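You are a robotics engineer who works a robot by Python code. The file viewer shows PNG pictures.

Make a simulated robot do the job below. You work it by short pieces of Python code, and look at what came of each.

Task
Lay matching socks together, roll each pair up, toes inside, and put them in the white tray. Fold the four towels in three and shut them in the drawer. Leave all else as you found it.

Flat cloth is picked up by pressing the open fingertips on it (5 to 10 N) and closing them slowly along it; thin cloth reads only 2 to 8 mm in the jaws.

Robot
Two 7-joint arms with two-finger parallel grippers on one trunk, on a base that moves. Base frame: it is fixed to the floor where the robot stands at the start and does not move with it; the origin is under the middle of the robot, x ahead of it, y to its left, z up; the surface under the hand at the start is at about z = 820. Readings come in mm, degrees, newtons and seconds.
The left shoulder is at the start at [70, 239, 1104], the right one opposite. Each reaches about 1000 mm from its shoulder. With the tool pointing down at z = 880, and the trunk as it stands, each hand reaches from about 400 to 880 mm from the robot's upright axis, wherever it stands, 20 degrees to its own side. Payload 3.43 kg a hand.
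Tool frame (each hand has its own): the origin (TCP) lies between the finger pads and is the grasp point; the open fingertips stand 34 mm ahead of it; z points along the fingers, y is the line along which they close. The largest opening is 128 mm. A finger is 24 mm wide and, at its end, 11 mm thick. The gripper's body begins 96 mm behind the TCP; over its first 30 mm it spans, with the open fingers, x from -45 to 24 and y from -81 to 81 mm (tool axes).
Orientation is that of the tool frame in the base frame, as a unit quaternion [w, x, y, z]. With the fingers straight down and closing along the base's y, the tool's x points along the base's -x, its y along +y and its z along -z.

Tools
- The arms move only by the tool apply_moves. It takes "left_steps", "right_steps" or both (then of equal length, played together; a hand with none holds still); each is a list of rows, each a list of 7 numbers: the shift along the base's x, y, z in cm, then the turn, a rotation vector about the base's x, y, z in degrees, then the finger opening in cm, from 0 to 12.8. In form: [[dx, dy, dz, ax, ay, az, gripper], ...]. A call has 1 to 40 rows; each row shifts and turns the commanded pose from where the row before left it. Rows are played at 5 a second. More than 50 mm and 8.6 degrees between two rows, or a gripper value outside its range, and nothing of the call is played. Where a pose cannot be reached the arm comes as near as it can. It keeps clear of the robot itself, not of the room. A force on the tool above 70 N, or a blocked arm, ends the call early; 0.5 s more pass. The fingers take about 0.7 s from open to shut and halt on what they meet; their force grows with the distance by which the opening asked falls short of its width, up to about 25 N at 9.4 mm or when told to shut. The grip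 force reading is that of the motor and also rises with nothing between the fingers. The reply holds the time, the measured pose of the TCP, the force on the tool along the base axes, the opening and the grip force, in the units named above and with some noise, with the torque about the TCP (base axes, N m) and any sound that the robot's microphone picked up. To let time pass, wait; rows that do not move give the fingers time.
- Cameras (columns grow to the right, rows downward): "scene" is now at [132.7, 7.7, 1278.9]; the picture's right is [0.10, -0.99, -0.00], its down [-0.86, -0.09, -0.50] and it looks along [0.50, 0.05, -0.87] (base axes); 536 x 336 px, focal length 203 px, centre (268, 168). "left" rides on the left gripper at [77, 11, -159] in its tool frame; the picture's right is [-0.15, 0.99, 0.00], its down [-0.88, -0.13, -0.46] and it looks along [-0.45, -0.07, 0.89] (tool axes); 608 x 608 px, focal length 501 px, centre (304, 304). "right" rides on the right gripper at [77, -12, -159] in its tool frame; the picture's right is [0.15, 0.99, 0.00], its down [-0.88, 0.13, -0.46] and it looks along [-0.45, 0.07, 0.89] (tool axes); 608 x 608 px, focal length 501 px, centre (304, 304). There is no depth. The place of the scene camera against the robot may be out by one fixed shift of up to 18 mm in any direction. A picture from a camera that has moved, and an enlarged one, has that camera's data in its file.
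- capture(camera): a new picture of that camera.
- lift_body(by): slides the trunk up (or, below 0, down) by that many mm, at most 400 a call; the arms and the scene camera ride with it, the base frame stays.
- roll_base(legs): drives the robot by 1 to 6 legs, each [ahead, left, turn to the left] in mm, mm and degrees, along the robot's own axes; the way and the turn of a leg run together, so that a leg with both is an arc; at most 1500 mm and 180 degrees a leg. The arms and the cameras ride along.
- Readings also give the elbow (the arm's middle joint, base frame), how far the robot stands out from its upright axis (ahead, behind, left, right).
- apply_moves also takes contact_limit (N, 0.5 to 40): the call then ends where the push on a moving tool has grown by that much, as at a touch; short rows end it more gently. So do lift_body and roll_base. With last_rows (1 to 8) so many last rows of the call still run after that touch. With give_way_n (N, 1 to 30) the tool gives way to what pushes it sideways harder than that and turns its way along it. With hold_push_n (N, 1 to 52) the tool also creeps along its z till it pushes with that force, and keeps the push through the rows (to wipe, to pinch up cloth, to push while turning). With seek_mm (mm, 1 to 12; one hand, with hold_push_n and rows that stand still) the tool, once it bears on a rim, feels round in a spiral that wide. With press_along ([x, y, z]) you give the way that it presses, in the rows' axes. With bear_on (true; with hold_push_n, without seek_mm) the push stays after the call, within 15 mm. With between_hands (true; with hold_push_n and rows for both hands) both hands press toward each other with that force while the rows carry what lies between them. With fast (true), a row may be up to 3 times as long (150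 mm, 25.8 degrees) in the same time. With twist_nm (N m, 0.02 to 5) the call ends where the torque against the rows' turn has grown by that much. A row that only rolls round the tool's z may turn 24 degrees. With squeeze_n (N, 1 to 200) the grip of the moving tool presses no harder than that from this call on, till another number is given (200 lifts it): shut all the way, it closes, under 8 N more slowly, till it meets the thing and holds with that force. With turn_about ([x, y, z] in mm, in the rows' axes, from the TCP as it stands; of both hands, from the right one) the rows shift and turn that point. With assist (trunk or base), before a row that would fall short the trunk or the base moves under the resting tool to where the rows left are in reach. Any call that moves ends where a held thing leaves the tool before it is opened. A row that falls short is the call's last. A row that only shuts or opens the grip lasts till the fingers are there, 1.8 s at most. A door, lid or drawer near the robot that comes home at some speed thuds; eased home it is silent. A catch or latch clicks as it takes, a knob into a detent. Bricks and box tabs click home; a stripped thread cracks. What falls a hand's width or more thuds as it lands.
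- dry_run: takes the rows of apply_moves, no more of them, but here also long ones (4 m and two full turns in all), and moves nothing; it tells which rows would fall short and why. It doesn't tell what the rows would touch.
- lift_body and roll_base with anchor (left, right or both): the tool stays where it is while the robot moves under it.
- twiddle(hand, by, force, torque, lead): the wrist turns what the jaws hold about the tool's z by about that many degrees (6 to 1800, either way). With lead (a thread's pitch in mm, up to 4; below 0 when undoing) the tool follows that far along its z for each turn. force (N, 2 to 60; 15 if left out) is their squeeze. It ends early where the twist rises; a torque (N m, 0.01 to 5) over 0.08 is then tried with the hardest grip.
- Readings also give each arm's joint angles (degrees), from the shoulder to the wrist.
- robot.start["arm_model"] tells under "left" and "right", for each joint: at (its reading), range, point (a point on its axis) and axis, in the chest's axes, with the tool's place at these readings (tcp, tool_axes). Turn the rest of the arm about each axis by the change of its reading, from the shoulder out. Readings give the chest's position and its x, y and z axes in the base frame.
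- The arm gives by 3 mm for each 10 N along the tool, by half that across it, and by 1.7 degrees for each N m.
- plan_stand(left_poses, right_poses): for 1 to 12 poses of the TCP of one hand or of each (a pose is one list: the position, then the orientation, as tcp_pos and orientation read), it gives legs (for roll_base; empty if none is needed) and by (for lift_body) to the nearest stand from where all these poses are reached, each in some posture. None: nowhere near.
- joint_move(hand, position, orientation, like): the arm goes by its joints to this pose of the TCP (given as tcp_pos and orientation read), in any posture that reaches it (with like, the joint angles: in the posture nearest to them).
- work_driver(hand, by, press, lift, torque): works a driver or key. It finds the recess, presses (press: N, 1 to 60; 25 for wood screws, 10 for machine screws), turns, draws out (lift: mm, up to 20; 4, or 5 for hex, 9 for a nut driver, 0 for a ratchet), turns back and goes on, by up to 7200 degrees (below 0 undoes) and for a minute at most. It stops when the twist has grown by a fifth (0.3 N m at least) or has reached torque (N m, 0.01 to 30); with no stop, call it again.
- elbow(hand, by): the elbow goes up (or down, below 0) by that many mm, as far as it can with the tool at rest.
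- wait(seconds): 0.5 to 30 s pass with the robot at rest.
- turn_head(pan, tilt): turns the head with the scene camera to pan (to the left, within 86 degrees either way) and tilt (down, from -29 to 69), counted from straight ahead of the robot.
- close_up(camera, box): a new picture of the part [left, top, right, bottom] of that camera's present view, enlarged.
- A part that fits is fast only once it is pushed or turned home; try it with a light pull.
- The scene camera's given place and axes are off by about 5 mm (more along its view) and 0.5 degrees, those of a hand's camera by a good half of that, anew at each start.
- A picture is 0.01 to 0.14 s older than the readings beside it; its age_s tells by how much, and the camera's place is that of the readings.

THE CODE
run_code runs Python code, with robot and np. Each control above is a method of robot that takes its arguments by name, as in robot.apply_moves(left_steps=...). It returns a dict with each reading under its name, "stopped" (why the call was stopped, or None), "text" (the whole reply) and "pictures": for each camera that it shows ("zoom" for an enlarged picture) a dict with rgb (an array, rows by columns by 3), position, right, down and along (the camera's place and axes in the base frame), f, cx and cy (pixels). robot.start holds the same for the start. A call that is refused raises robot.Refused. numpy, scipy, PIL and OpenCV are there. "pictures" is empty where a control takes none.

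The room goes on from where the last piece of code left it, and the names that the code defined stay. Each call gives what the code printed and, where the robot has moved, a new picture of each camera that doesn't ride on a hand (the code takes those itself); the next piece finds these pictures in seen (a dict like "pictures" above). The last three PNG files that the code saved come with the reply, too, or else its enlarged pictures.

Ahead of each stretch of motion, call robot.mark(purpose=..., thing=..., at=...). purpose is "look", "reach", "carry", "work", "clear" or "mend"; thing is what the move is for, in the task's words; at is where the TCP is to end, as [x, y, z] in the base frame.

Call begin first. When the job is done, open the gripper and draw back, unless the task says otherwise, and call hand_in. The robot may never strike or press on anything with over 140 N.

Request:
begin()

```text
The code runs in /workdir/runs/start0.
t: 0.0
left_tcp_pos: [592.5, 170.9, 1055.8]
left_orientation: [-0.001, 0.0, 1.0, 0.0]
left_ft_force: [0.0, 0.0, 0.0]
left_wrist_torque: [0.0, 0.0, 0.0]
left_finger_gap: 128.1
left_grasp_force: 0.1
left_joint angles: [110.8, 34.8, -90.9, 98.0, 108.4, -98.2, 64.5]
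left_elbow: [416.0, 457.0, 1236.0]
right_tcp_pos: [554.2, -227.4, 1061.1]
right_orientation: [-0.001, 0.0, 1.0, 0.0]
right_ft_force: [0.0, 0.0, 0.0]
right_wrist_torque: [0.0, 0.0, 0.0]
right_finger_gap: 128.1
right_grasp_force: 0.0
right_joint angles: [115.7, 43.4, -94.9, 106.1, -68.7, 97.0, -116.8]
right_elbow: [372.0, -510.0, 1246.0]
trunk travel left (down, up): [-584.0, 356.0]
robot x, y, heading: [3.2, -0.9, -0.2]
stands out: [640.0, 300.0, 530.0, 580.0]
chest position: [4.7, -0.3, 1103.9]
chest axes: [[1.0, 0.0, -0.0043], [0.0, 1.0, 0.0002], [0.0043, -0.0002, 1.0]]
head pan, tilt: [5.9, 59.8]
at 0 s; pictures: scene
```

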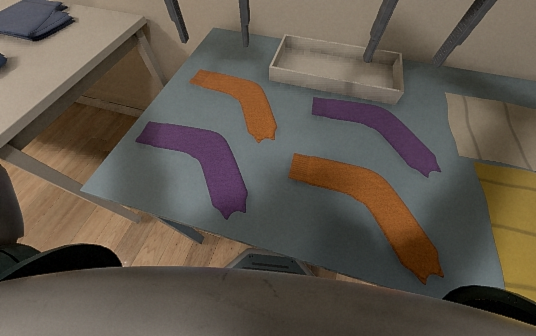

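```python
import numpy as np, json
from PIL import Image
print(robot.start.keys())
print({k:v for k,v in robot.start.items() if k not in ('pictures','text')})
def save(p,name):
    Image.fromarray(p['rgb']).save(name)
for c in ['left','right']:
    r=robot.capture(camera=c)
    p=r['pictures'][c]; save(p,c+'.png')
    print({k:v for k,v in p.items() if k!='rgb'})
r=robot.close_up(camera='scene',box=[0,0,536,336])
print(r['text'])
p=r['pictures']['zoom']; save(p,'z.png'); print(p['rgb'].shape,{k:v for k,v in p.items() if k!='rgb'})
```

```text
dict_keys(['stopped', 'text', 't', 'left_tcp_pos', 'left_orientation', 'left_ft_force', 'left_wrist_torque', 'left_finger_gap', 'left_grasp_force', 'left_joint angles', 'left_elbow', 'right_tcp_pos', 'right_orientation', 'right_ft_force', 'right_wrist_torque', 'right_finger_gap', 'right_grasp_force', 'right_joint angles', 'right_elbow', 'trunk travel left (down, up)', 'robot x, y, heading', 'stands out', 'chest position', 'chest axes', 'head pan, tilt', 'pictures', 'arm_model'])
{'stopped': None, 't': 0.0, 'left_tcp_pos': [592.5, 170.9, 1055.8], 'left_orientation': [-0.001, 0.0, 1.0, 0.0], 'left_ft_force': [0.0, 0.0, 0.0], 'left_wrist_torque': [0.0, 0.0, 0.0], 'left_finger_gap': 128.1, 'left_grasp_force': 0.1, 'left_joint angles': [110.8, 34.8, -90.9, 98.0, 108.4, -98.2, 64.5], 'left_elbow': [416.0, 457.0, 1236.0], 'right_tcp_pos': [554.2, -227.4, 1061.1], 'right_orientation': [-0.001, 0.0, 1.0, 0.0], 'right_ft_force': [0.0, 0.0, 0.0], 'right_wrist_torque': [0.0, 0.0, 0.0], 'right_finger_gap': 128.1, 'right_grasp_force': 0.0, 'right_joint angles': [115.7, 43.4, -94.9, 106.1, -68.7, 97.0, -116.8], 'right_elbow': [372.0, -510.0, 1246.0], 'trunk travel left (down, up)': [-584.0, 356.0], 'robot x, y, heading': [3.2, -0.9, -0.2], 'stands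 out': [640.0, 300.0, 530.0, 580.0], 'chest position': [4.7, -0.3, 1103.9], 'chest axes': [[1.0, 0.0, -0.0043], [0.0, 1.0, 0.0002], [0.0043, -0.0002, 1.0]], 'head pan, tilt': [5.9, 59.8], 'arm_model': {'left': {'at': [110.83, 34.79, -90.94, 98.03, 108.42, -98.24, 64.47], 'range': [[-66.0, 170.0], [-23.0, 147.0], [-147.0, 147.0], [2.0, 144.0], [-164.0, 164.0], [-115.0, 115.0], [-172.0, 172.0]], 'point': [[65.3, 163.6, 0.6], [65.3, 239.7, 0.6], [163.8, 313.1, 38.5], [411.1, 457.4, 133.3], [484.2, 375.9, 159.5], [581.7, 171.6, 193.2], [582.1, 171.6, 138.2]], 'axis': [[0.0, -1.0, 0.0002], [-0.3596, 0.0002, 0.9331], [-0.7663, -0.5706, -0.2952], [0.3509, 0.0132, -0.9363], [-0.4259, 0.8927, -0.1471], [-0.9021, -0.4315, -0.0066], [-0.0076, 0.0006, 1.0]], 'slides': [False, False, False, False, False, False, False], 'tcp': [583.5, 171.4, -42.8], 'tool_axes': [[-1.0, -0.0006, -0.0076], [-0.0006, 1.0, -0.0006], [0.0076, -0.0006, -1.0]]}, 'right': {'at': [115.67, 43.43, -94.91, 106.06, -68.68, 97.01, -116.81], 'range': [[-66.0, 170.0], [-23.0, 147.0], [-147.0, 147.0], [2.0, 144.0], [-164.0, 164.0], [-115.0, 115.0], [-172.0, 172.0]], 'point': [[65.3, -163.0, 0.7], [65.3, -239.2, 0.7], [149.2, -327.5, 41.5], [366.4, -510.0, 144.0], [441.0, -429.7, 169.5], [543.4, -227.0, 198.3], [543.8, -227.0, 143.3]], 'axis': [[0.0, -1.0, 0.0002], [0.4371, -0.0002, -0.8994], [0.6532, -0.6874, 0.3176], [-0.3826, 0.0624, 0.9218], [0.4473, 0.8855, 0.1257], [-0.8922, 0.4516, -0.0065], [0.0074, 0.0004, -1.0]], 'slides': [False, False, False, False, False, False, False], 'tcp': [545.1, -226.9, -37.7], 'tool_axes': [[-1.0, 0.0006, -0.0074], [0.0006, 1.0, 0.0004], [0.0074, 0.0004, -1.0]]}}}
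{'position': array([ 514.9,  182.4, 1214.8]), 'right': array([ 1.452e-01,  9.894e-01, -5.000e-04]), 'down': array([ 0.8811, -0.129 ,  0.4551]), 'along': array([ 0.4502, -0.0665, -0.8905]), 'f': 501.0, 'cx': 304.0, 'cy': 304.0, 'age_s': 0.03}
{'position': array([ 476.9, -238.6, 1219.8]), 'right': array([-1.463e-01,  9.892e-01,  8.000e-04]), 'down': array([0.881 , 0.13  , 0.4548]), 'along': array([ 0.4498,  0.0672, -0.8906]), 'f': 501.0, 'cx': 304.0, 'cy': 304.0, 'age_s': 0.021}
1.00 times; it has an f, cx and cy of its own
(336, 536, 3) {'position': array([ 132.7,    7.7, 1278.9]), 'right': array([ 1.024e-01, -9.947e-01, -7.000e-04]), 'down': array([-0.862 , -0.0884, -0.4991]), 'along': array([ 0.4964,  0.0517, -0.8665]), 'f': 203.4, 'cx': 268.0, 'cy': 168.0, 'age_s': 0.032}
at 0 s; pictures: left.png, right.png, z.png
```

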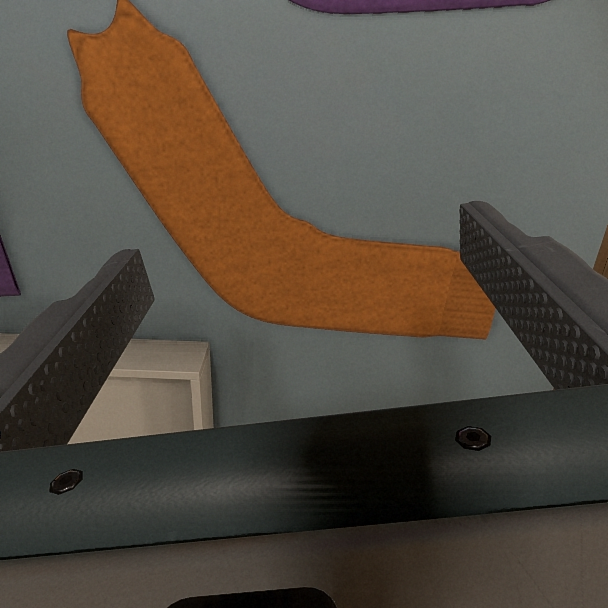

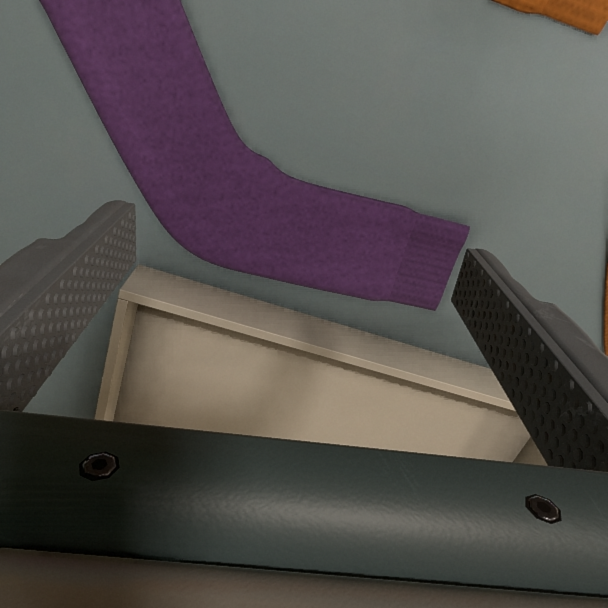

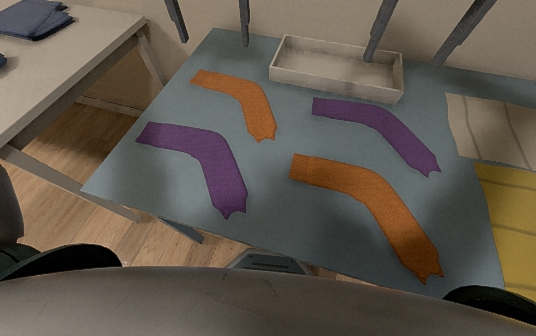

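```python
def zoom(cam,box,name=None):
    p=robot.close_up(camera=cam,box=box)['pictures']['zoom']
    if name: save(p,name)
    return p
S0=robot.capture(camera='scene')['pictures']['scene']
H0={c:robot.capture(camera=c)['pictures'][c] for c in ['left','right']}
Z0=[zoom('scene',b) for b in ([0,0,268,168],[268,0,536,168],[0,168,268,336],[268,168,536,336],[130,50,310,230],[280,60,470,290])]
for z in Z0: print(z['rgb'].shape,z['f'],z['cx'],z['cy'])
robot.mark(purpose='look',thing='towels and drawer',at=[554,-227,1061])
r=robot.turn_head(pan=-50,tilt=45)
print(r['text'])
S1=robot.capture(camera='scene')['pictures']['scene']
save(Z0[4],'a.png');save(Z0[5],'b.png')
```

```text
(336, 536, 3) 406.9 536.0 336.0
(336, 536, 3) 406.9 0.0 336.0
(336, 536, 3) 406.9 536.0 0.0
(336, 536, 3) 406.9 0.0 0.0
(336, 536, 3) 379.8 357.6 220.3
(336, 536, 3) 297.2 144.5 157.8
t: 1.6
left_tcp_pos: [592.8, 170.5, 1055.9]
left_orientation: [-0.001, 0.0, 1.0, 0.0]
left_ft_force: [-0.2, 0.0, 0.1]
left_wrist_torque: [0.0, -0.03, 0.01]
left_finger_gap: 128.1
left_grasp_force: 0.0
left_joint angles: [110.8, 34.7, -90.9, 97.9, 108.5, -98.3, 64.4]
left_elbow: [417.0, 457.0, 1236.0]
right_tcp_pos: [554.4, -227.9, 1061.1]
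right_orientation: [-0.001, 0.0, 1.0, 0.001]
right_ft_force: [0.1, 0.1, -0.3]
right_wrist_torque: [-0.01, 0.02, -0.01]
right_finger_gap: 128.1
right_grasp_force: 0.1
right_joint angles: [115.7, 43.5, -94.9, 106.0, -68.7, 97.1, -116.9]
right_elbow: [372.0, -510.0, 1246.0]
trunk travel left (down, up): [-584.0, 356.0]
robot x, y, heading: [3.2, -0.9, -0.2]
stands out: [640.0, 300.0, 530.0, 580.0]
chest position: [4.7, -0.3, 1103.9]
chest axes: [[1.0, 0.0, -0.0043], [0.0, 1.0, 0.0003], [0.0043, -0.0003, 1.0]]
head pan, tilt: [-50.0, 44.9]
at 2 s; pictures: scene, a.png, b.png
```

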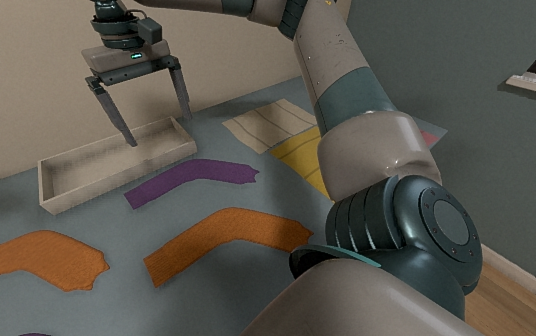

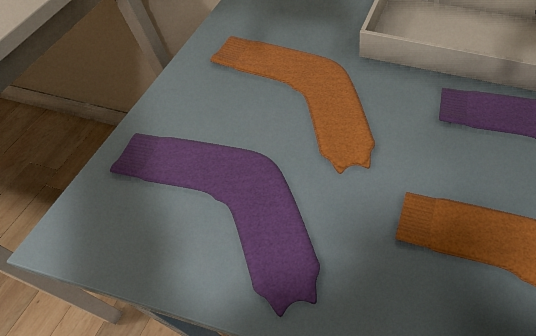

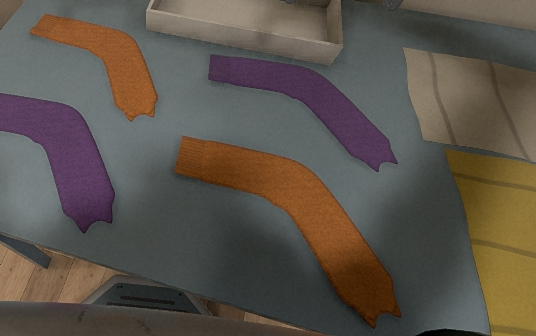

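```python
import cv2
def proj(p,P):
    P=np.asarray(P,float); d=P-p['position']
    z=d@p['along']
    return np.stack([p['cx']+p['f']*(d@p['right'])/z, p['cy']+p['f']*(d@p['down'])/z],-1)
def ray(p,u,v):
    d=p['along']+p['right']*(u-p['cx'])/p['f']+p['down']*(v-p['cy'])/p['f']
    return d/np.linalg.norm(d)
def onz(p,u,v,z=820):
    d=ray(p,u,v); t=(z-p['position'][2])/d[2]
    return p['position']+t*d
def tri(*obs):
    A=np.zeros((3,3));b=np.zeros(3)
    for p,u,v in obs:
        d=ray(p,u,v);M=np.eye(3)-np.outer(d,d);A+=M;b+=M@p['position']
    X=np.linalg.solve(A,b)
    return X,[float(np.linalg.norm(np.cross(X-p['position'],ray(p,u,v)))) for p,u,v in obs]
def top(ps,xr,yr,z=820,s=1.0,name=None,grid=50):
    # image up=+x, left=+y
    if isinstance(ps,dict): ps=[ps]
    H=int((xr[1]-xr[0])*s);W=int((yr[1]-yr[0])*s)
    X=xr[1]-(np.arange(H)+.5)/s; Y=yr[1]-(np.arange(W)+.5)/s
    XX,YY=np.meshgrid(X,Y,indexing='ij')
    P=np.stack([XX,YY,np.full_like(XX,z)],-1)
    out=np.zeros((H,W,3),np.uint8)
    for p in ps:
        uv=proj(p,P).astype(np.float32)-0.5
        ok=((P-p['position'])@p['along']>0)&(uv[...,0]>=0)&(uv[...,1]>=0)&(uv[...,0]<=p['rgb'].shape[1]-1)&(uv[...,1]<=p['rgb'].shape[0]-1)
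        im=cv2.remap(p['rgb'],uv[...,0],uv[...,1],cv2.INTER_LINEAR)
        out[ok]=im[ok]
    raw=out.copy()
    if grid:
        ov=out.copy()
        for x in range(int(np.ceil(xr[0]/grid))*grid,int(xr[1])+1,grid):
            r_=int((xr[1]-x)*s); cv2.line(ov,(0,r_),(W,r_),(255,255,255),1)
        for y in range(int(np.ceil(yr[0]/grid))*grid,int(yr[1])+1,grid):
            c_=int((yr[1]-y)*s); cv2.line(ov,(c_,0),(c_,H),(255,255,255),1)
        out=cv2.addWeighted(ov,.25,out,.75,0)
        g2=grid if grid*s>=45 else grid*2
        for x in range(int(np.ceil(xr[0]/g2))*g2,int(xr[1])+1,g2):
            cv2.putText(out,str(x),(2,int((xr[1]-x)*s)-2),0,.38,(255,255,0),1,cv2.LINE_AA)
        for y in range(int(np.ceil(yr[0]/g2))*g2,int(yr[1])+1,g2):
            cv2.putText(out,str(y),(int((yr[1]-y)*s)+2,11),0,.38,(0,255,255),1,cv2.LINE_AA)
    if name: Image.fromarray(out).save(name)
    return raw
Z1=[zoom('scene',b) for b in ([180,60,450,230],)]
save(Z1[0],'a.png')
robot.mark(purpose='look',thing='drawer',at=[592,171,1056])
r=robot.turn_head(pan=55,tilt=42)
S2=robot.capture(camera='scene')['pictures']['scene']
top([S0]+Z0[:4],(100,900),(-750,550),s=0.9,name='top.png')
```

```text
at 4 s; pictures: scene, a.png, top.png
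```

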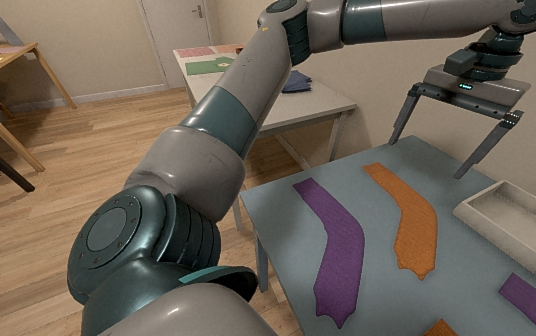

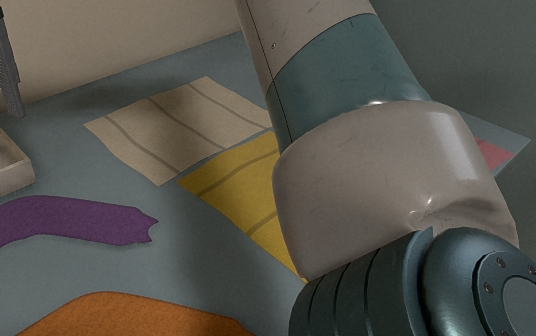

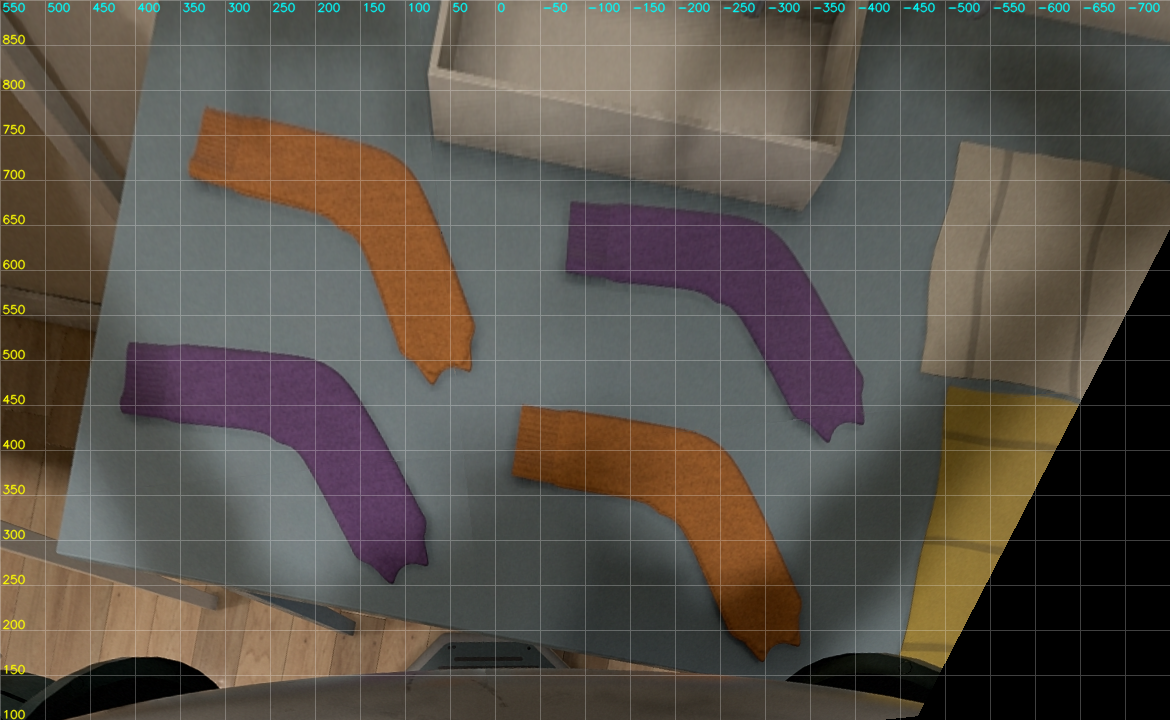

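```python
a=zoom('left',[40,0,240,200],'a.png')
b=zoom('right',[300,150,500,350],'b.png')
top([H0['left'],H0['right']],(350,900),(-500,450),s=1.1,name='top.png')
```

```text
at 4 s; pictures: a.png, b.png, top.png
```

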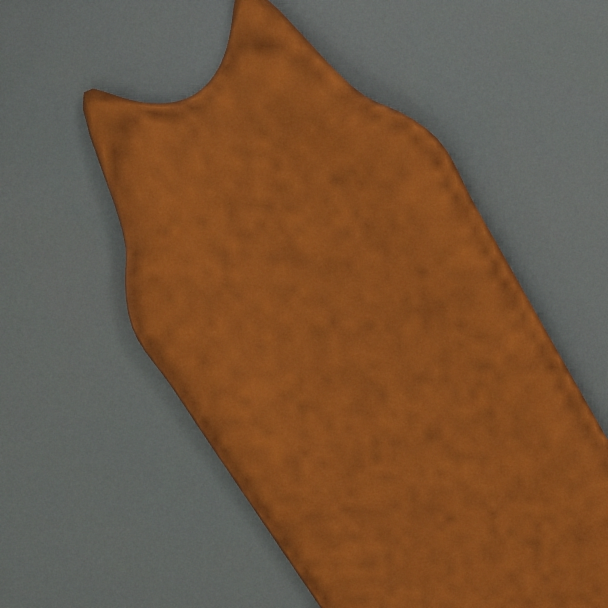

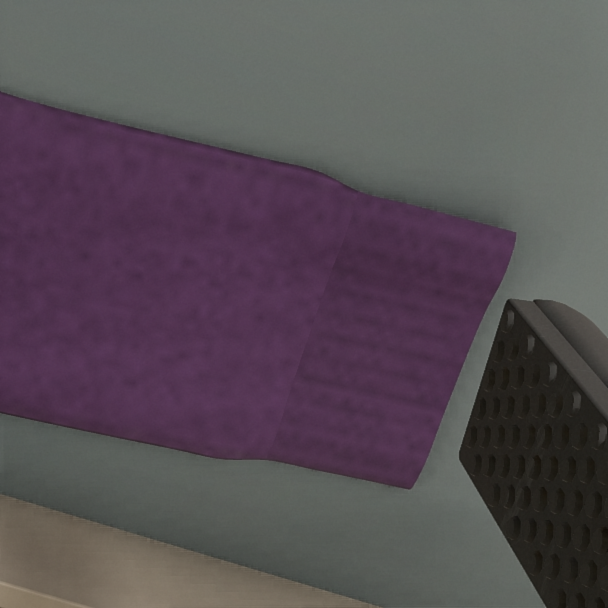

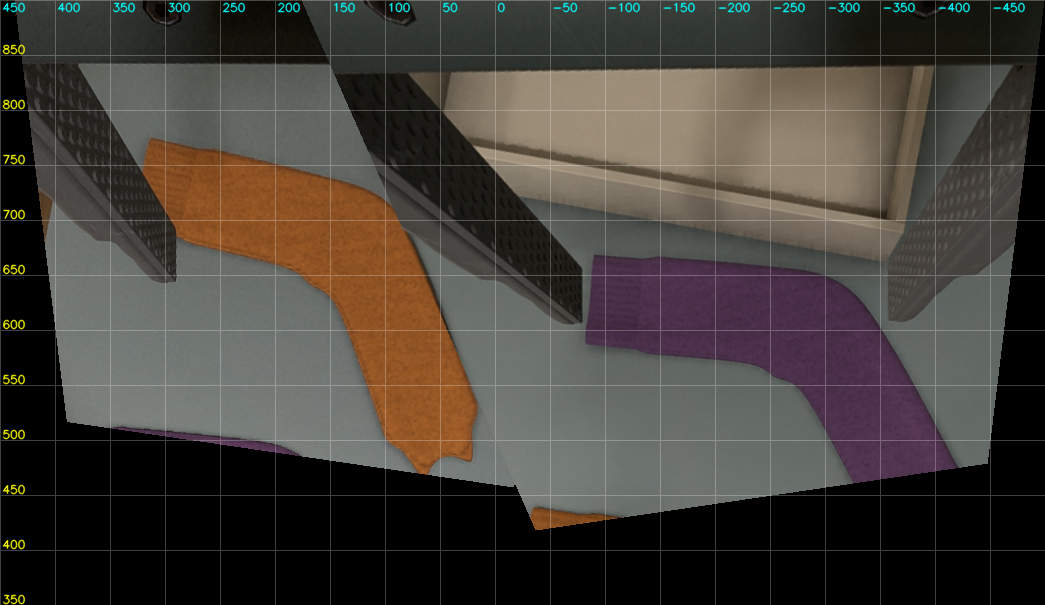

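```python
from scipy.spatial.transform import Rotation as Rot, Slerp
from scipy.optimize import least_squares
A=np.array
def q2R(q): return Rot.from_quat([q[1],q[2],q[3],q[0]])
def R2q(R):
    x,y,z,w=R.as_quat(); return [float(w),float(x),float(y),float(z)]
RDOWN=q2R([0,0,1,0])
def u2(a): a=np.radians(a); return A([np.cos(a),np.sin(a),0.])
def ori(yaw,lean=0,ldir=0):
    # yaw: closing line is at (90+yaw) deg; lean: the wrist leans toward azimuth ldir
    ax=np.cross([0,0,1.],u2(ldir))
    return Rot.from_rotvec(ax*np.radians(lean))*Rot.from_euler('z',yaw,degrees=True)*RDOWN
AM=robot.start['arm_model']
def fk(h,q,full=False):
    m=AM[h]; R=np.eye(3); t=np.zeros(3); pts=[]
    for i in range(7):
        ax=A(m['axis'][i]);ax=ax/np.linalg.norm(ax);pt=A(m['point'][i])
        pts.append(R@pt+t)
        Ri=Rot.from_rotvec(ax*np.radians(q[i]-m['at'][i])).as_matrix()
        t=R@(pt-Ri@pt)+t; R=R@Ri
    p=R@A(m['tcp'])+t; Rt=R@A(m['tool_axes']).T
    return (p,Rt,pts) if full else (p,Rt)
def ik(h,p,R,q0,base=(0,0,0),cz=1104):
    Rb=Rot.from_euler('z',base[2],degrees=True).as_matrix()
    pc=Rb.T@(A(p,float)-A([base[0],base[1],cz])); Rc=Rb.T@R.as_matrix()
    rg=A(AM[h]['range']); q0=np.clip(q0,rg[:,0]+3.1,rg[:,1]-3.1)
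    def f(q):
        a,b=fk(h,q)
        return np.r_[a-pc,Rot.from_matrix(b@Rc.T).as_rotvec()*300,(q-q0)*0.01]
    s=least_squares(f,q0,bounds=(rg[:,0]+3,rg[:,1]-3),max_nfev=60)
    return s.x,float(np.linalg.norm(s.fun[:6]))
def pose(p,R): return [float(v) for v in p]+R2q(R)
ST=r
# sock outlines from the top view
def fixS(p):
    p=dict(p); p['position']=p['position']+SOFF; return p
SOFF=A([-7.,-6.,0])
top([fixS(x) for x in [S0]+Z0],(130,830),(-450,470),s=1.2,z=822,name='top.png')
Lp=[pose([626,-115,855],ori(0)),pose([471,376,855],ori(0)),pose([729,295,855],ori(-10)),pose([398,-58,855],ori(-10))]
Rp=[pose([440,-380,855],ori(-60)),pose([283,104,855],ori(-60)),pose([505,55,855],ori(-65)),pose([196,-308,855],ori(-65))]
print(robot.plan_stand(left_poses=Lp,right_poses=Rp)['text'])
print(robot.plan_stand(left_poses=Lp[:2],right_poses=Rp[:2])['text'])
print(robot.plan_stand(left_poses=Lp[2:],right_poses=Rp[2:])['text'])
```

```text
legs: [[150.0, 0.0, 0.0]]
by: 300.0
legs: [[0.0, 0.0, -15.0]]
by: 0.0
legs: [[150.0, 0.0, 0.0]]
by: 300.0
at 4 s; pictures: scene, top.png
```

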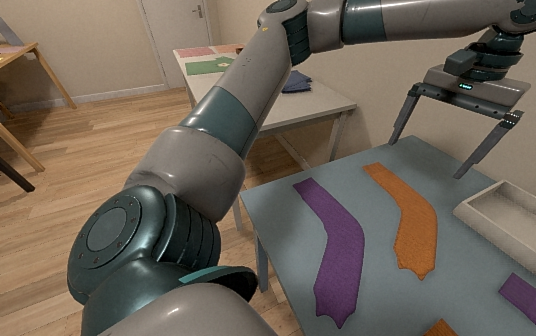

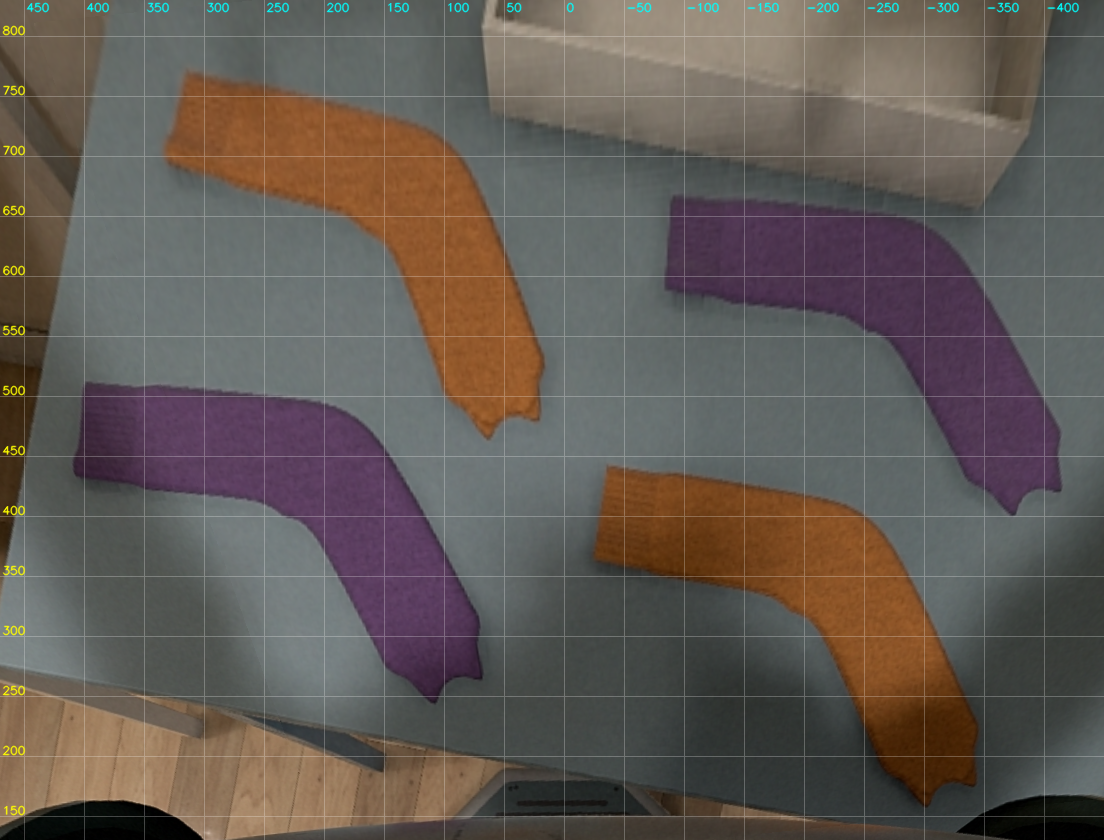

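```python
from scipy.spatial import cKDTree
def masks(raw):
    hsv=cv2.cvtColor(raw,cv2.COLOR_RGB2HSV).astype(int)
    h,s,v=hsv[...,0],hsv[...,1],hsv[...,2]
    return {'o':((h>4)&(h<19)&(s>165)).astype(np.uint8),'p':((h>130)&(h<175)&(s>60)).astype(np.uint8)}
def conts(ps,xr,yr,col,z=822,s=1.5,amin=3000):
    raw=top(ps,xr,yr,z=z,s=s,grid=0)
    m=masks(raw)[col]; m=cv2.morphologyEx(m,cv2.MORPH_OPEN,np.ones((3,3)))
    cs,_=cv2.findContours(m,cv2.RETR_EXTERNAL,cv2.CHAIN_APPROX_NONE)
    out=[]
    for c in cs:
        if cv2.contourArea(c)/s/s>amin:
            c=c[:,0,:].astype(float); out.append(np.c_[xr[1]-(c[:,1]+.5)/s,yr[1]-(c[:,0]+.5)/s])
    return out
ps=[fixS(x) for x in [S0]+Z0]
Cs={}
for col in 'op':
    cs=sorted(conts(ps,(150,800),(-430,430),col),key=lambda c:c[:,0].mean())
    print(col,[(c.mean(0).round(),len(c)) for c in cs])
    Cs[col+'n'],Cs[col+'f']=cs[0],cs[-1]
def icp(a,b):
    T=cKDTree(b);th=0;t=b.mean(0)-a.mean(0);R=np.eye(2)
    for i in range(60):
        x=a@R.T+t;d,j=T.query(x);y=b[j]
        ca,cb=a.mean(0),y.mean(0);U,S,Vt=np.linalg.svd((a-ca).T@(y-cb));R=Vt.T@U.T;t=cb-R@ca
    return R,t,np.degrees(np.arctan2(R[1,0],R[0,0])),d.mean()
TP=icp(Cs['pf'],Cs['pn']);TO=icp(Cs['of'],Cs['on']);TPO=icp(Cs['pn'],Cs['on'])
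print(TP[2:],TO[2:],TPO[2:])
gP=A([[626,-122],[447,-374]]);gO=A([[727,288],[512,57]])
print(gP@TP[0].T+TP[1],gO@TO[0].T+TO[1])
qL=A(robot.start['left_joint angles']);qR=A(robot.start['right_joint angles'])
def test(h,items,base,cz):
    q=qL if h=='left' else qR
    for p,R in items:
        qq,e=ik(h,p,R,q,base,cz); print('  ',h,np.round(p),np.round(qq),round(e,1))
for base,cz in [((-130,0,0),1104),((-130,0,0),1200),((-100,0,-10),1200)]:
    print(base,cz)
    test('left',[([626,-122,855],ori(-5)),([471,370,855],ori(-5)),([727,288,855],ori(-12)),([398,-65,855],ori(-10))],base,cz)
    test('right',[([447,-374,855],ori(-60)),([290,107,855],ori(-60)),([512,57,855],ori(-68)),([203,-305,855],ori(-65))],base,cz)
```

```text
o [(array([ 324., -200.]), 1357), (array([650., 173.]), 1652)]
p [(array([405., 226.]), 1383), (array([ 560., -261.]), 1366)]
(np.float64(0.6025255618402864), np.float64(1.6563790103937388)) (np.float64(6.377737986769334), np.float64(4.818671891762993)) (np.float64(-4.572839058701828), np.float64(1.604524507728673))
[[470.30474892 364.48190314]
 [293.96464339 110.61349789]] [[ 396.47184314  -53.91007782]
 [ 208.4625716  -307.36325656]]
(-130, 0, 0) 1104
   left [ 626 -122  855] [ 89. -20. -90.  17.  89. -88.  32.] 10.6
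   left [471 370 855] [  96.   55. -100.   99.   92.  -84.   38.] 0.0
   left [727 288 855] [ 89.   8. -92.  10.  91. -86. -10.] 20.0
   left [398 -65 855] [ 94.   8. -97.  98.  93. -83.  80.] 0.0
   right [ 447 -374  855] [ 100.   58. -106.  104.  -87.   81.  -75.] 0.0
   right [290 107 855] [ 100.    1. -102.  110.  -84.   75.  -12.] 0.0
   right [512  57 855] [  98.    4. -105.   75.  -79.   78.  -43.] 0.0
   right [ 203 -305  855] [ 82.  69. -85. 141. -88.  91. -43.] 41.3
(-130, 0, 0) 1200
   left [ 626 -122  855] [ 81. -20. -90.  16.  85. -81.  32.] 16.4
   left [471 370 855] [  88.   54. -104.   97.   87.  -74.   38.] 0.0
   left [727 288 855] [ 82.   8. -92.  10.  91. -79. -10.] 26.0
   left [398 -65 855] [  85.    7. -102.   96.   84.  -78.   79.] 0.0
   right [ 447 -374  855] [  90.   56. -108.  101.  -93.   73.  -75.] 0.0
   right [290 107 855] [  90.   -0. -108.  108.  -95.   73.  -11.] 0.0
   right [512  57 855] [  88.    3. -106.   73.  -86.   74.  -43.] 0.0
   right [ 203 -305  855] [  67.   68.  -89.  141. -108.   84.  -41.] 25.6
(-100, 0, -10) 1200
   left [ 626 -122  855] [  85.    3. -102.   51.   94.  -78.   53.] 0.0
   left [471 370 855] [  89.   72. -107.  110.   84.  -74.   43.] 0.0
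   left [727 288 855] [  84.   34. -100.   45.   96.  -78.    9.] 0.0
   left [398 -65 855] [  84.   20. -101.  110.   81.  -80.   91.] 0.0
   right [ 447 -374  855] [  89.   45. -106.   99.  -93.   74.  -75.] 0.0
   right [290 107 855] [  82.   -9. -101.  105. -100.   83.  -15.] 0.0
   right [512  57 855] [  88.   -8. -106.   68.  -86.   74.  -46.] 0.0
   right [ 203 -305  855] [  69.   57.  -89.  141. -108.   89.  -41.] 17.7
at 4 s; pictures: none, as the robot has not moved
```

```python
cs=conts(ps,(450,790),(0,350),'o');Cs['of']=max(cs,key=len)
TO=icp(Cs['of'],Cs['on']);print(TO[2:],gO@TO[0].T+TO[1])
def testc(h,items,base,cz,q=None,show=True):
    q=(qL if h=='left' else qR) if q is None else q
    es=[]
    for p,R in items:
        q,e=ik(h,p,R,q,base,cz); es.append(round(e,1))
        if show: print('  ',h,np.round(p),np.round(q),round(e,1))
    return es
for base,cz in [((-100,0,-10),1300),((-100,0,-10),1380),((-70,0,-10),1400)]:
    print(base,cz)
    testc('left',[([626,-122,855],ori(-5)),([471,370,855],ori(-5)),([727,288,855],ori(-12)),([398,-65,855],ori(-10))],base,cz)
    testc('right',[([447,-374,855],ori(-60)),([290,107,855],ori(-60)),([512,57,855],ori(-68)),([203,-305,855],ori(-65))],base,cz)
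def rollposes(toe,heel,cuff,d1,d2):
    it=[]
    for p,d in [(toe,d1),(heel,d1),(heel,d2),(cuff,d2)]:
        for l in (-45,0,50):
            R=ori(d-90,l,d); it.append((A([p[0],p[1],825.])-R.apply([0,0,34]),R))
    return it
for base,cz in [((-100,0,-10),1380),((-200,0,-10),1380),((-200,-200,-10),1380),((-230,-400,-10),1380)]:
    for h in ('left','right'):
        print(base,cz,h,'P',testc(h,rollposes((255,90),(450,190),(473,405),27,85),base,cz,show=False),'O',testc(h,rollposes((168,-322),(365,-228),(403,-31),24,80),base,cz,show=False))
```

```text
(np.float64(6.37773798676933), np.float64(4.818671891762994)) [[ 396.47184314  -53.91007782]
 [ 208.4625716  -307.36325656]]
(-100, 0, -10) 1300
   left [ 626 -122  855] [  77.   -1. -104.   41.   92.  -71.   48.] 0.0
   left [471 370 855] [  78.   68. -109.  103.   78.  -62.   44.] 0.0
   left [727 288 855] [ 75.  28. -96.  32.  94. -72.   2.] 0.0
   left [398 -65 855] [ 69.  19. -96. 103.  67. -83.  86.] 0.0
   right [ 447 -374  855] [  79.   42. -107.   93. -100.   66.  -76.] 0.0
   right [290 107 855] [  69.   -8. -104.   99. -112.   82.  -19.] 0.0
   right [512  57 855] [  72.   -9.  -97.   60. -104.   78.  -50.] 0.0
   right [ 203 -305  855] [  66.   55. -105.  136. -125.   77.  -37.] 0.0
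(-100, 0, -10) 1380
   left [ 626 -122  855] [  68.  -11. -104.   15.   94.  -67.   33.] 0.1
   left [471 370 855] [  70.   63. -109.   95.   75.  -54.   44.] 0.0
   left [727 288 855] [ 68.  18. -96.  10. 100. -66. -11.] 9.6
   left [398 -65 855] [ 62.  18. -99.  95.  62. -77.  83.] 0.0
   right [ 447 -374  855] [  72.   38. -108.   85. -103.   60.  -78.] 0.0
   right [290 107 855] [  61.   -8. -107.   91. -120.   79.  -24.] 0.0
   right [512  57 855] [  64.  -12.  -97.   49. -109.   73.  -56.] 0.0
   right [ 203 -305  855] [  56.   52. -105.  127. -133.   72.  -40.] 0.0
(-70, 0, -10) 1400
   left [ 626 -122  855] [  68.   -4. -106.   34.   89.  -64.   46.] 0.0
   left [471 370 855] [  68.   64. -113.   98.   71.  -51.   48.] 0.0
   left [727 288 855] [ 66.  26. -94.  26.  93. -64.  -1.] 0.0
   left [398 -65 855] [ 56.  18. -95.  98.  56. -80.  84.] 0.0
   right [ 447 -374  855] [  69.   41. -108.   89. -107.   60.  -75.] 0.0
   right [290 107 855] [  56.   -7. -107.   93. -125.   82.  -22.] 0.0
   right [512  57 855] [  61.  -10.  -96.   56. -113.   74.  -51.] 0.0
   right [ 203 -305  855] [  51.   53. -105.  128. -139.   72.  -39.] 0.0
(-100, 0, -10) 1380 left P [6.5, 0.0, 0.0, 0.0, 0.0, 0.0, 0.0, 0.0, 0.0, 0.0, 0.0, 0.0] O [82.1, 0.0, 0.0, 0.0, 0.0, 0.0, 78.0, 0.0, 0.0, 0.0, 0.0, 0.0]
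(-100, 0, -10) 1380 right P [44.5, 0.0, 38.0, 4.9, 25.7, 187.8, 0.0, 25.7, 197.3, 69.3, 189.2, 362.6] O [0.0, 0.0, 0.0, 0.0, 0.0, 0.0, 0.0, 0.0, 0.0, 0.0, 0.0, 34.7]
(-200, 0, -10) 1380 left P [0.0, 0.0, 0.0, 0.0, 0.0, 45.4, 69.1, 122.0, 0.0, 0.0, 0.0, 24.2] O [67.8, 0.0, 0.0, 0.0, 0.0, 55.0, 94.2, 0.0, 0.0, 0.0, 0.0, 0.0]
(-200, 0, -10) 1380 right P [34.9, 0.0, 83.7, 0.0, 69.0, 240.2, 0.0, 69.0, 229.8, 119.4, 223.7, 388.6] O [0.0, 0.0, 0.0, 0.0, 0.0, 51.1, 0.0, 0.0, 0.0, 0.0, 0.0, 76.6]
(-200, -200, -10) 1380 left P [0.0, 0.0, 0.0, 0.0, 0.0, 76.0, 100.7, 105.2, 5.3, 0.0, 0.0, 114.1] O [0.0, 0.0, 0.0, 0.0, 0.0, 2.5, 0.0, 0.0, 0.0, 0.0, 0.0, 0.0]
(-200, -200, -10) 1380 right P [41.9, 71.9, 209.0, 111.2, 203.9, 354.6, 96.6, 204.0, 371.1, 273.0, 375.9, 536.6] O [1.8, 0.0, 0.0, 44.0, 0.0, 91.7, 0.0, 0.0, 60.2, 0.0, 33.8, 204.2]
(-230, -400, -10) 1380 left P [0.0, 0.0, 1.6, 0.0, 0.0, 158.5, 65.4, 23.5, 110.1, 18.4, 91.5, 238.5] O [0.0, 0.0, 0.0, 0.0, 0.0, 8.9, 107.0, 159.6, 79.0, 122.1, 121.1, 2.2]
(-230, -400, -10) 1380 right P [171.0, 233.8, 357.7, 285.7, 366.3, 498.5, 263.8, 366.4, 527.0, 455.6, 549.0, 698.5] O [35.6, 0.0, 45.6, 0.0, 32.1, 197.9, 0.0, 32.1, 203.5, 66.5, 182.4, 355.4]
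at 4 s; pictures: none, as the robot has not moved
```

```python
ST=None
def upd(r):
    global ST
    ST=r; return r
def brief(r):
    s='t=%.1f stop=%s '%(r['t'],r['stopped'])
    for h in ('left','right'):
        s+='\n %s p=%s F=%s gap=%s gf=%s q=%s'%(h,r[h+'_tcp_pos'],r[h+'_ft_force'],r[h+'_finger_gap'],r[h+'_grasp_force'],np.round(r[h+'_joint angles']).astype(int).tolist())
    known=('t:','left_','right_','trunk travel','robot x','stands out','chest','head pan')
    for l in r['text'].split('\n'):
        if l and not l.startswith(known): s+='\n !'+l
    print(s)
robot.mark(purpose='reach',thing='purple sock',at=[626,-122,860])
r=robot.roll_base(legs=[[-90,8,-10]])
r=robot.lift_body(by=210)
r=upd(robot.turn_head(pan=0,tilt=58))
print(r['text'])
S3=robot.capture(camera='scene')['pictures']['scene']
print({k:v for k,v in S3.items() if k!='rgb'})
```

```text
t: 10.6
left_tcp_pos: [524.1, 83.4, 1265.6]
left_orientation: [-0.001, 0.085, 0.996, 0.0]
left_ft_force: [-0.2, -0.7, -0.3]
left_wrist_torque: [0.12, -0.05, 0.0]
left_finger_gap: 128.1
left_grasp_force: 0.0
left_joint angles: [110.8, 34.8, -90.9, 98.1, 108.4, -98.3, 64.5]
left_elbow: [399.0, 395.0, 1445.0]
right_tcp_pos: [418.1, -303.0, 1270.3]
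right_orientation: [-0.001, 0.086, 0.996, 0.001]
right_ft_force: [0.3, 0.5, -0.6]
right_wrist_torque: [-0.08, 0.07, -0.02]
right_finger_gap: 128.1
right_grasp_force: 0.0
right_joint angles: [115.6, 43.5, -94.9, 106.2, -68.7, 97.0, -116.7]
right_elbow: [190.0, -551.0, 1456.0]
trunk travel left (down, up): [-794.0, 146.0]
robot x, y, heading: [-92.3, 14.5, -9.6]
stands out: [640.0, 300.0, 530.0, 580.0]
chest position: [-83.9, 14.5, 1313.8]
chest axes: [[0.9853, -0.1706, -0.0043], [0.1706, 0.9853, 0.0002], [0.0042, -0.001, 1.0]]
head pan, tilt: [0.0, 58.0]
{'position': array([  45.3,   -7.8, 1491.2]), 'right': array([-1.701e-01, -9.854e-01, -2.000e-04]), 'down': array([-0.8375,  0.1447, -0.527 ]), 'along': array([ 0.5194, -0.0894, -0.8499]), 'f': 203.4, 'cx': 268.0, 'cy': 168.0, 'age_s': 0.023}
at 11 s; pictures: scene
```

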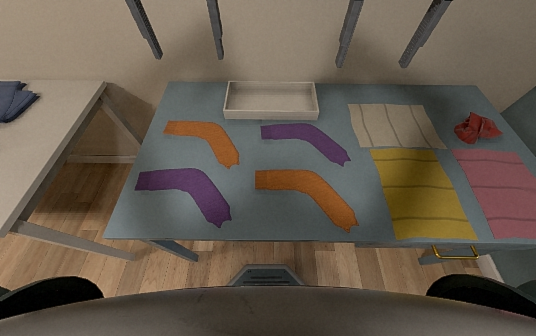

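```python
Z3=[zoom('scene',b) for b in ([100,70,280,183],[100,140,280,253],[220,70,400,183],[220,140,400,253],[356,70,536,183],[356,160,536,273])]
save(Z3[4],'a.png');save(Z3[5],'b.png')
top([fixS(x) for x in [S3]+Z3],(-150,1050),(-1400,550),s=0.62,z=822,name='top.png',grid=100)
H3={c:robot.capture(camera=c)['pictures'][c] for c in ['left','right']}
```

```text
at 11 s; pictures: a.png, b.png, top.png
```

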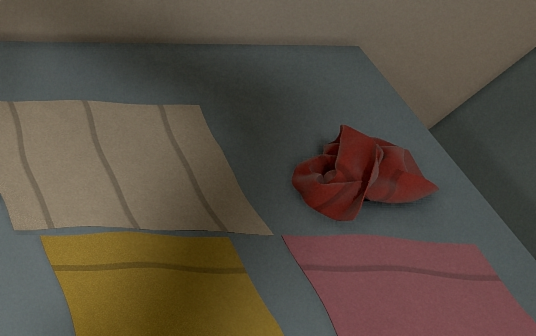

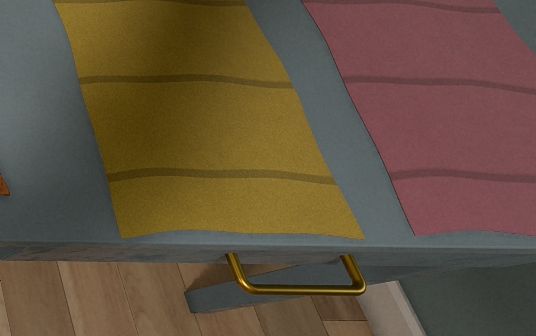

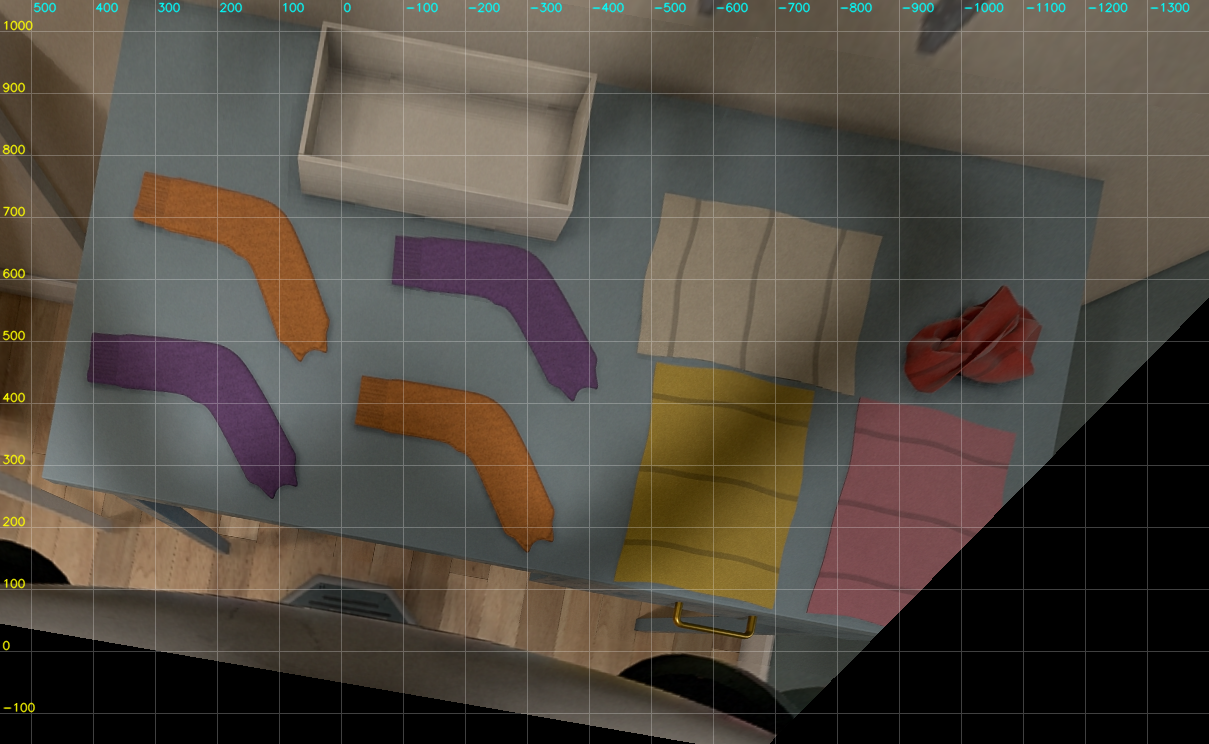

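```python
from scipy.interpolate import PchipInterpolator
from scipy.ndimage import gaussian_filter1d
GAP={'left':128.,'right':128.}
def cur(h): return A(ST[h+'_tcp_pos'],float),q2R(ST[h+'_orientation'])
def dense(h,wps,N=60):
    p,R=cur(h); g=GAP[h]; P=[p];Rs=[R];G=[g]
    for w in wps:
        p=P[-1] if w[0] is None else A(w[0],float); R=Rs[-1] if w[1] is None else w[1]; g=G[-1] if w[2] is None else w[2]
        P.append(p);Rs.append(R);G.append(g)
    k=np.arange(len(P)); s=np.linspace(0,k[-1],N*k[-1]+1)
    if len(P)>2: PP=PchipInterpolator(k,A(P))(s)
    else: PP=P[0]+s[:,None]*(P[1]-P[0])
    return PP,Slerp(k,Rot.concatenate(Rs))(s),np.interp(s,k,G)
def mkrows(W,v=42,w=7.5,gv=25,ease=True):
    D={h:dense(h,W[h]) for h in W}
    c=np.max([np.maximum.reduce([np.linalg.norm(np.diff(P,axis=0),axis=1)/v,np.degrees((R[1:]*R[:-1].inv()).magnitude())/w,np.abs(np.diff(G))/gv]) for P,R,G in D.values()],axis=0)+1e-7
    C=np.r_[0,np.cumsum(c)]; T=C[-1]
    n=max(1,int(np.ceil(T+(1.0 if ease and T>1.5 else 0)-1e-3)))
    sp=np.ones(n)
    if ease and T>1.5: sp[0]=sp[-1]=.5
    tt=np.r_[0,np.cumsum(sp)]/sp.sum()*T
    idx=np.interp(tt,C,np.arange(len(C)))
    out={}
    for h,(P,R,G) in D.items():
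        k=np.arange(len(P))
        Pi=np.stack([np.interp(idx,k,P[:,j]) for j in range(3)],1);Ri=Slerp(k,R)(np.clip(idx,0,k[-1]));Gi=np.interp(idx,k,G)
        out[h]=[[*(Pi[i+1]-Pi[i])/10,*np.degrees((Ri[i+1]*Ri[i].inv()).as_rotvec()),float(np.clip(Gi[i+1]/10,0,12.8))] for i in range(n)]
        out[h]=[[float(x) for x in r_] for r_ in out[h]]
    return out
def play(rows,quiet=False,**kw):
    n=len(next(iter(rows.values())))
    for i in range(0,n,40):
        r=upd(robot.apply_moves(**{h+'_steps':rows[h][i:i+40] for h in rows},**kw))
        for h in rows: GAP[h]=rows[h][i:i+40][-1][6]*10
        if r['stopped']: break
    if not quiet or r['stopped']: brief(r)
    return r
def dry(rows):
    t=robot.dry_run(**{h+'_steps':rows[h][:40] for h in rows})['text']; print('DRY',len(next(iter(rows.values()))),t); return t
def go(left=None,right=None,v=42,w=7.5,gv=25,test=False,quiet=False,ease=True,**kw):
    W={h:x for h,x in (('left',left),('right',right)) if x}
    rows=mkrows(W,v,w,gv,ease)
    if test: return dry(rows)
    return play(rows,quiet,**kw)
def cap(c,name=None):
    p=robot.capture(camera=c)['pictures'][c]
    if name: save(p,name)
    return p
def V(xy,z): return A([xy[0],xy[1],z],float)
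gPL=A([625,-125.]);gPR=A([455,-372.])
WL=[(V(gPL+[-30,40],1030),ori(-5),70),(V(gPL,900),ori(-5),48)]
WR=[(V(gPR,1030),ori(-52),70),(V(gPR,900),ori(-62),48)]
go(WL,WR,test=True)
```

```text
DRY 12 every row is in reach
at 11 s; pictures: scene
```

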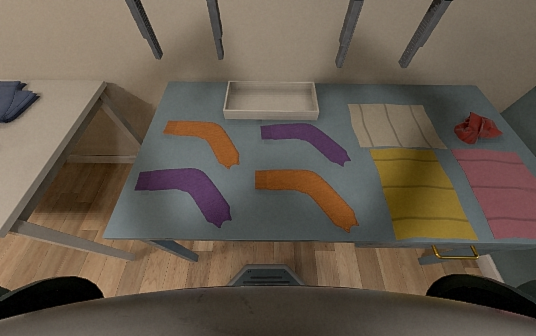

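```python
robot.mark(purpose='reach',thing='purple sock',at=[625,-125,857])
r=go(WL,WR)
a=cap('left','l.png');b=cap('right','r.png')
top([a,b],(350,750),(-500,0),s=1.6,z=822,name='top.png')
```

```text
t=14.3 stop=None 
 left p=[623.7, -125.1, 901.1] F=[0.2, -0.2, 0.0] gap=47.9 gf=0.0 q=[80, 1, -102, 50, 90, -74, 55]
 right p=[454.2, -371.5, 901.0] F=[-0.1, 0.3, 0.0] gap=47.9 gf=0.1 q=[85, 45, -110, 98, -97, 67, -73]
 !left joints allow a turn about the tool's z of: [220.0, -120.0]
 !right joints allow a turn about the tool's z of: [250.0, -90.0]
at 14 s; pictures: scene, l.png, r.png, top.png
```

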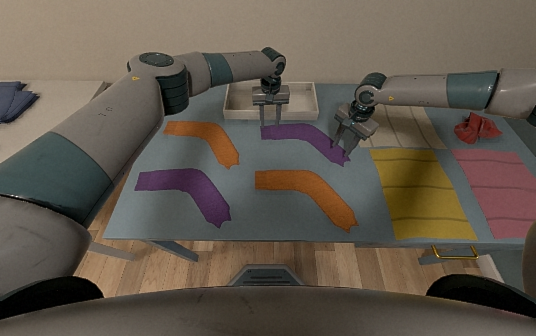

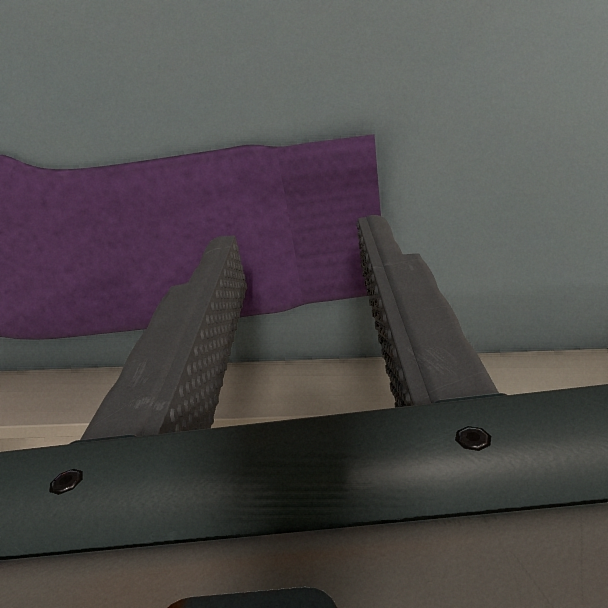

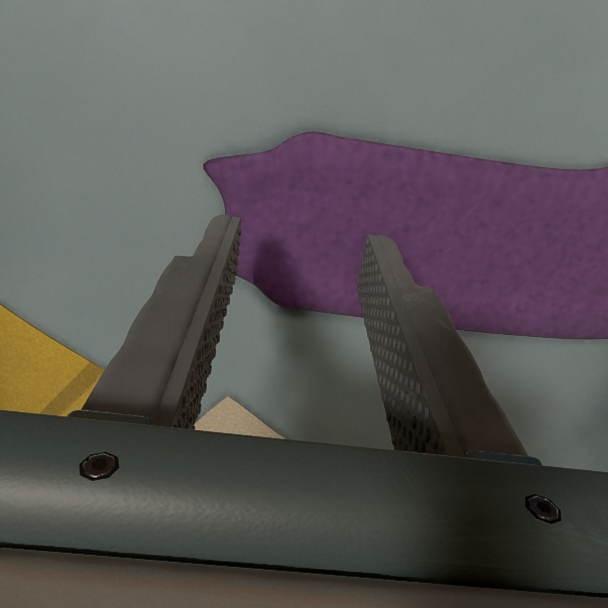

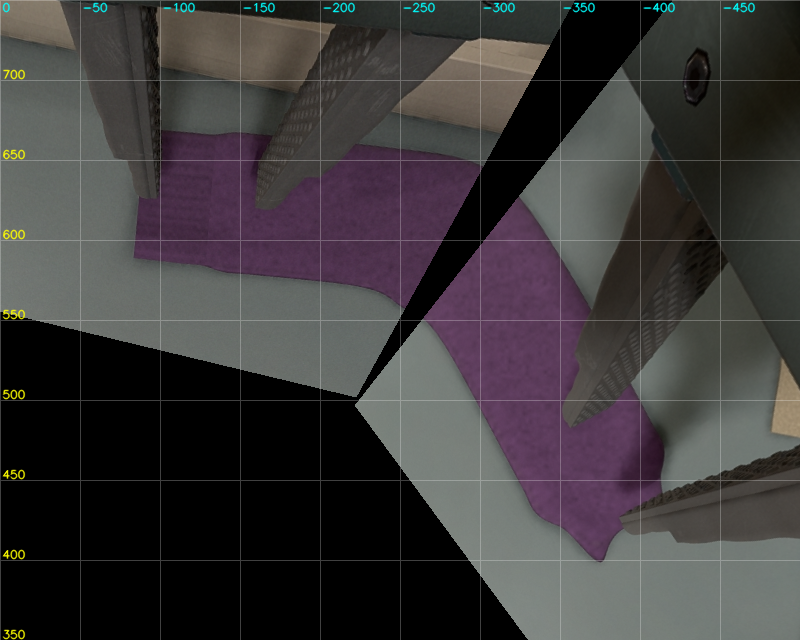

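```python
r=go([(V(gPL,862),ori(-5),48)],[(V(gPR+[0,2],862),ori(-62),48)],v=25,quiet=True)
r=play({h:[[0,0,0,0,0,0,4.8]]*2 for h in ('left','right')},hold_push_n=7)
```

```text
t=16.3 stop=None 
 left p=[625.2, -125.3, 857.1] F=[-0.8, 0.6, 2.6] gap=47.9 gf=0.1 q=[76, -1, -102, 45, 88, -71, 52]
 right p=[454.9, -370.3, 857.5] F=[0.1, 1.1, 0.3] gap=47.9 gf=0.1 q=[81, 43, -111, 94, -100, 64, -73]
 !left joints allow a turn about the tool's z of: [220.0, -120.0]
 !right joints allow a turn about the tool's z of: [250.0, -100.0]
at 16 s; pictures: scene
```

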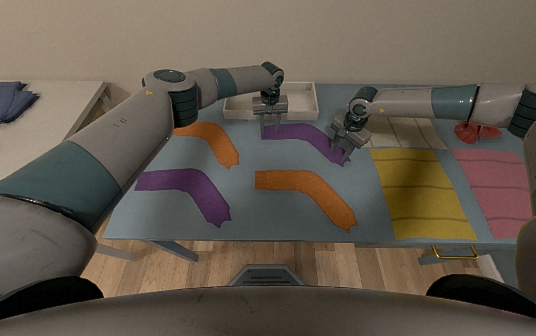

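```python
def pinch_rows(g0,inward,n=8,still=3,g1=0):
    rows=[[0,0,0,0,0,0,g0/10]]*still
    d=A(inward,float)*(g0-6)/2/n/10
    for i in range(n):
        rows=rows+[[float(d[0]),float(d[1]),0,0,0,0,float((g0+(g1-g0)*(i+1)/n)/10)]]
    return rows+[[0,0,0,0,0,0,g1/10]]
r=play({'left':pinch_rows(48,u2(-95),still=4),'right':pinch_rows(48,u2(28),still=4)},hold_push_n=7)
a=cap('left','l.png');b=cap('right','r.png')
```

```text
t=19.1 stop=None 
 left p=[623.5, -144.7, 856.6] F=[0.2, 2.2, 7.7] gap=7.3 gf=2.8 q=[75, -5, -101, 39, 88, -72, 50]
 right p=[472.3, -360.0, 856.3] F=[-2.0, -0.6, 6.6] gap=3.1 gf=25.3 q=[80, 41, -110, 91, -99, 64, -74]
 !left joints allow a turn about the tool's z of: [220.0, -120.0]
 !right joints allow a turn about the tool's z of: [250.0, -90.0]
at 19 s; pictures: scene, l.png, r.png
```

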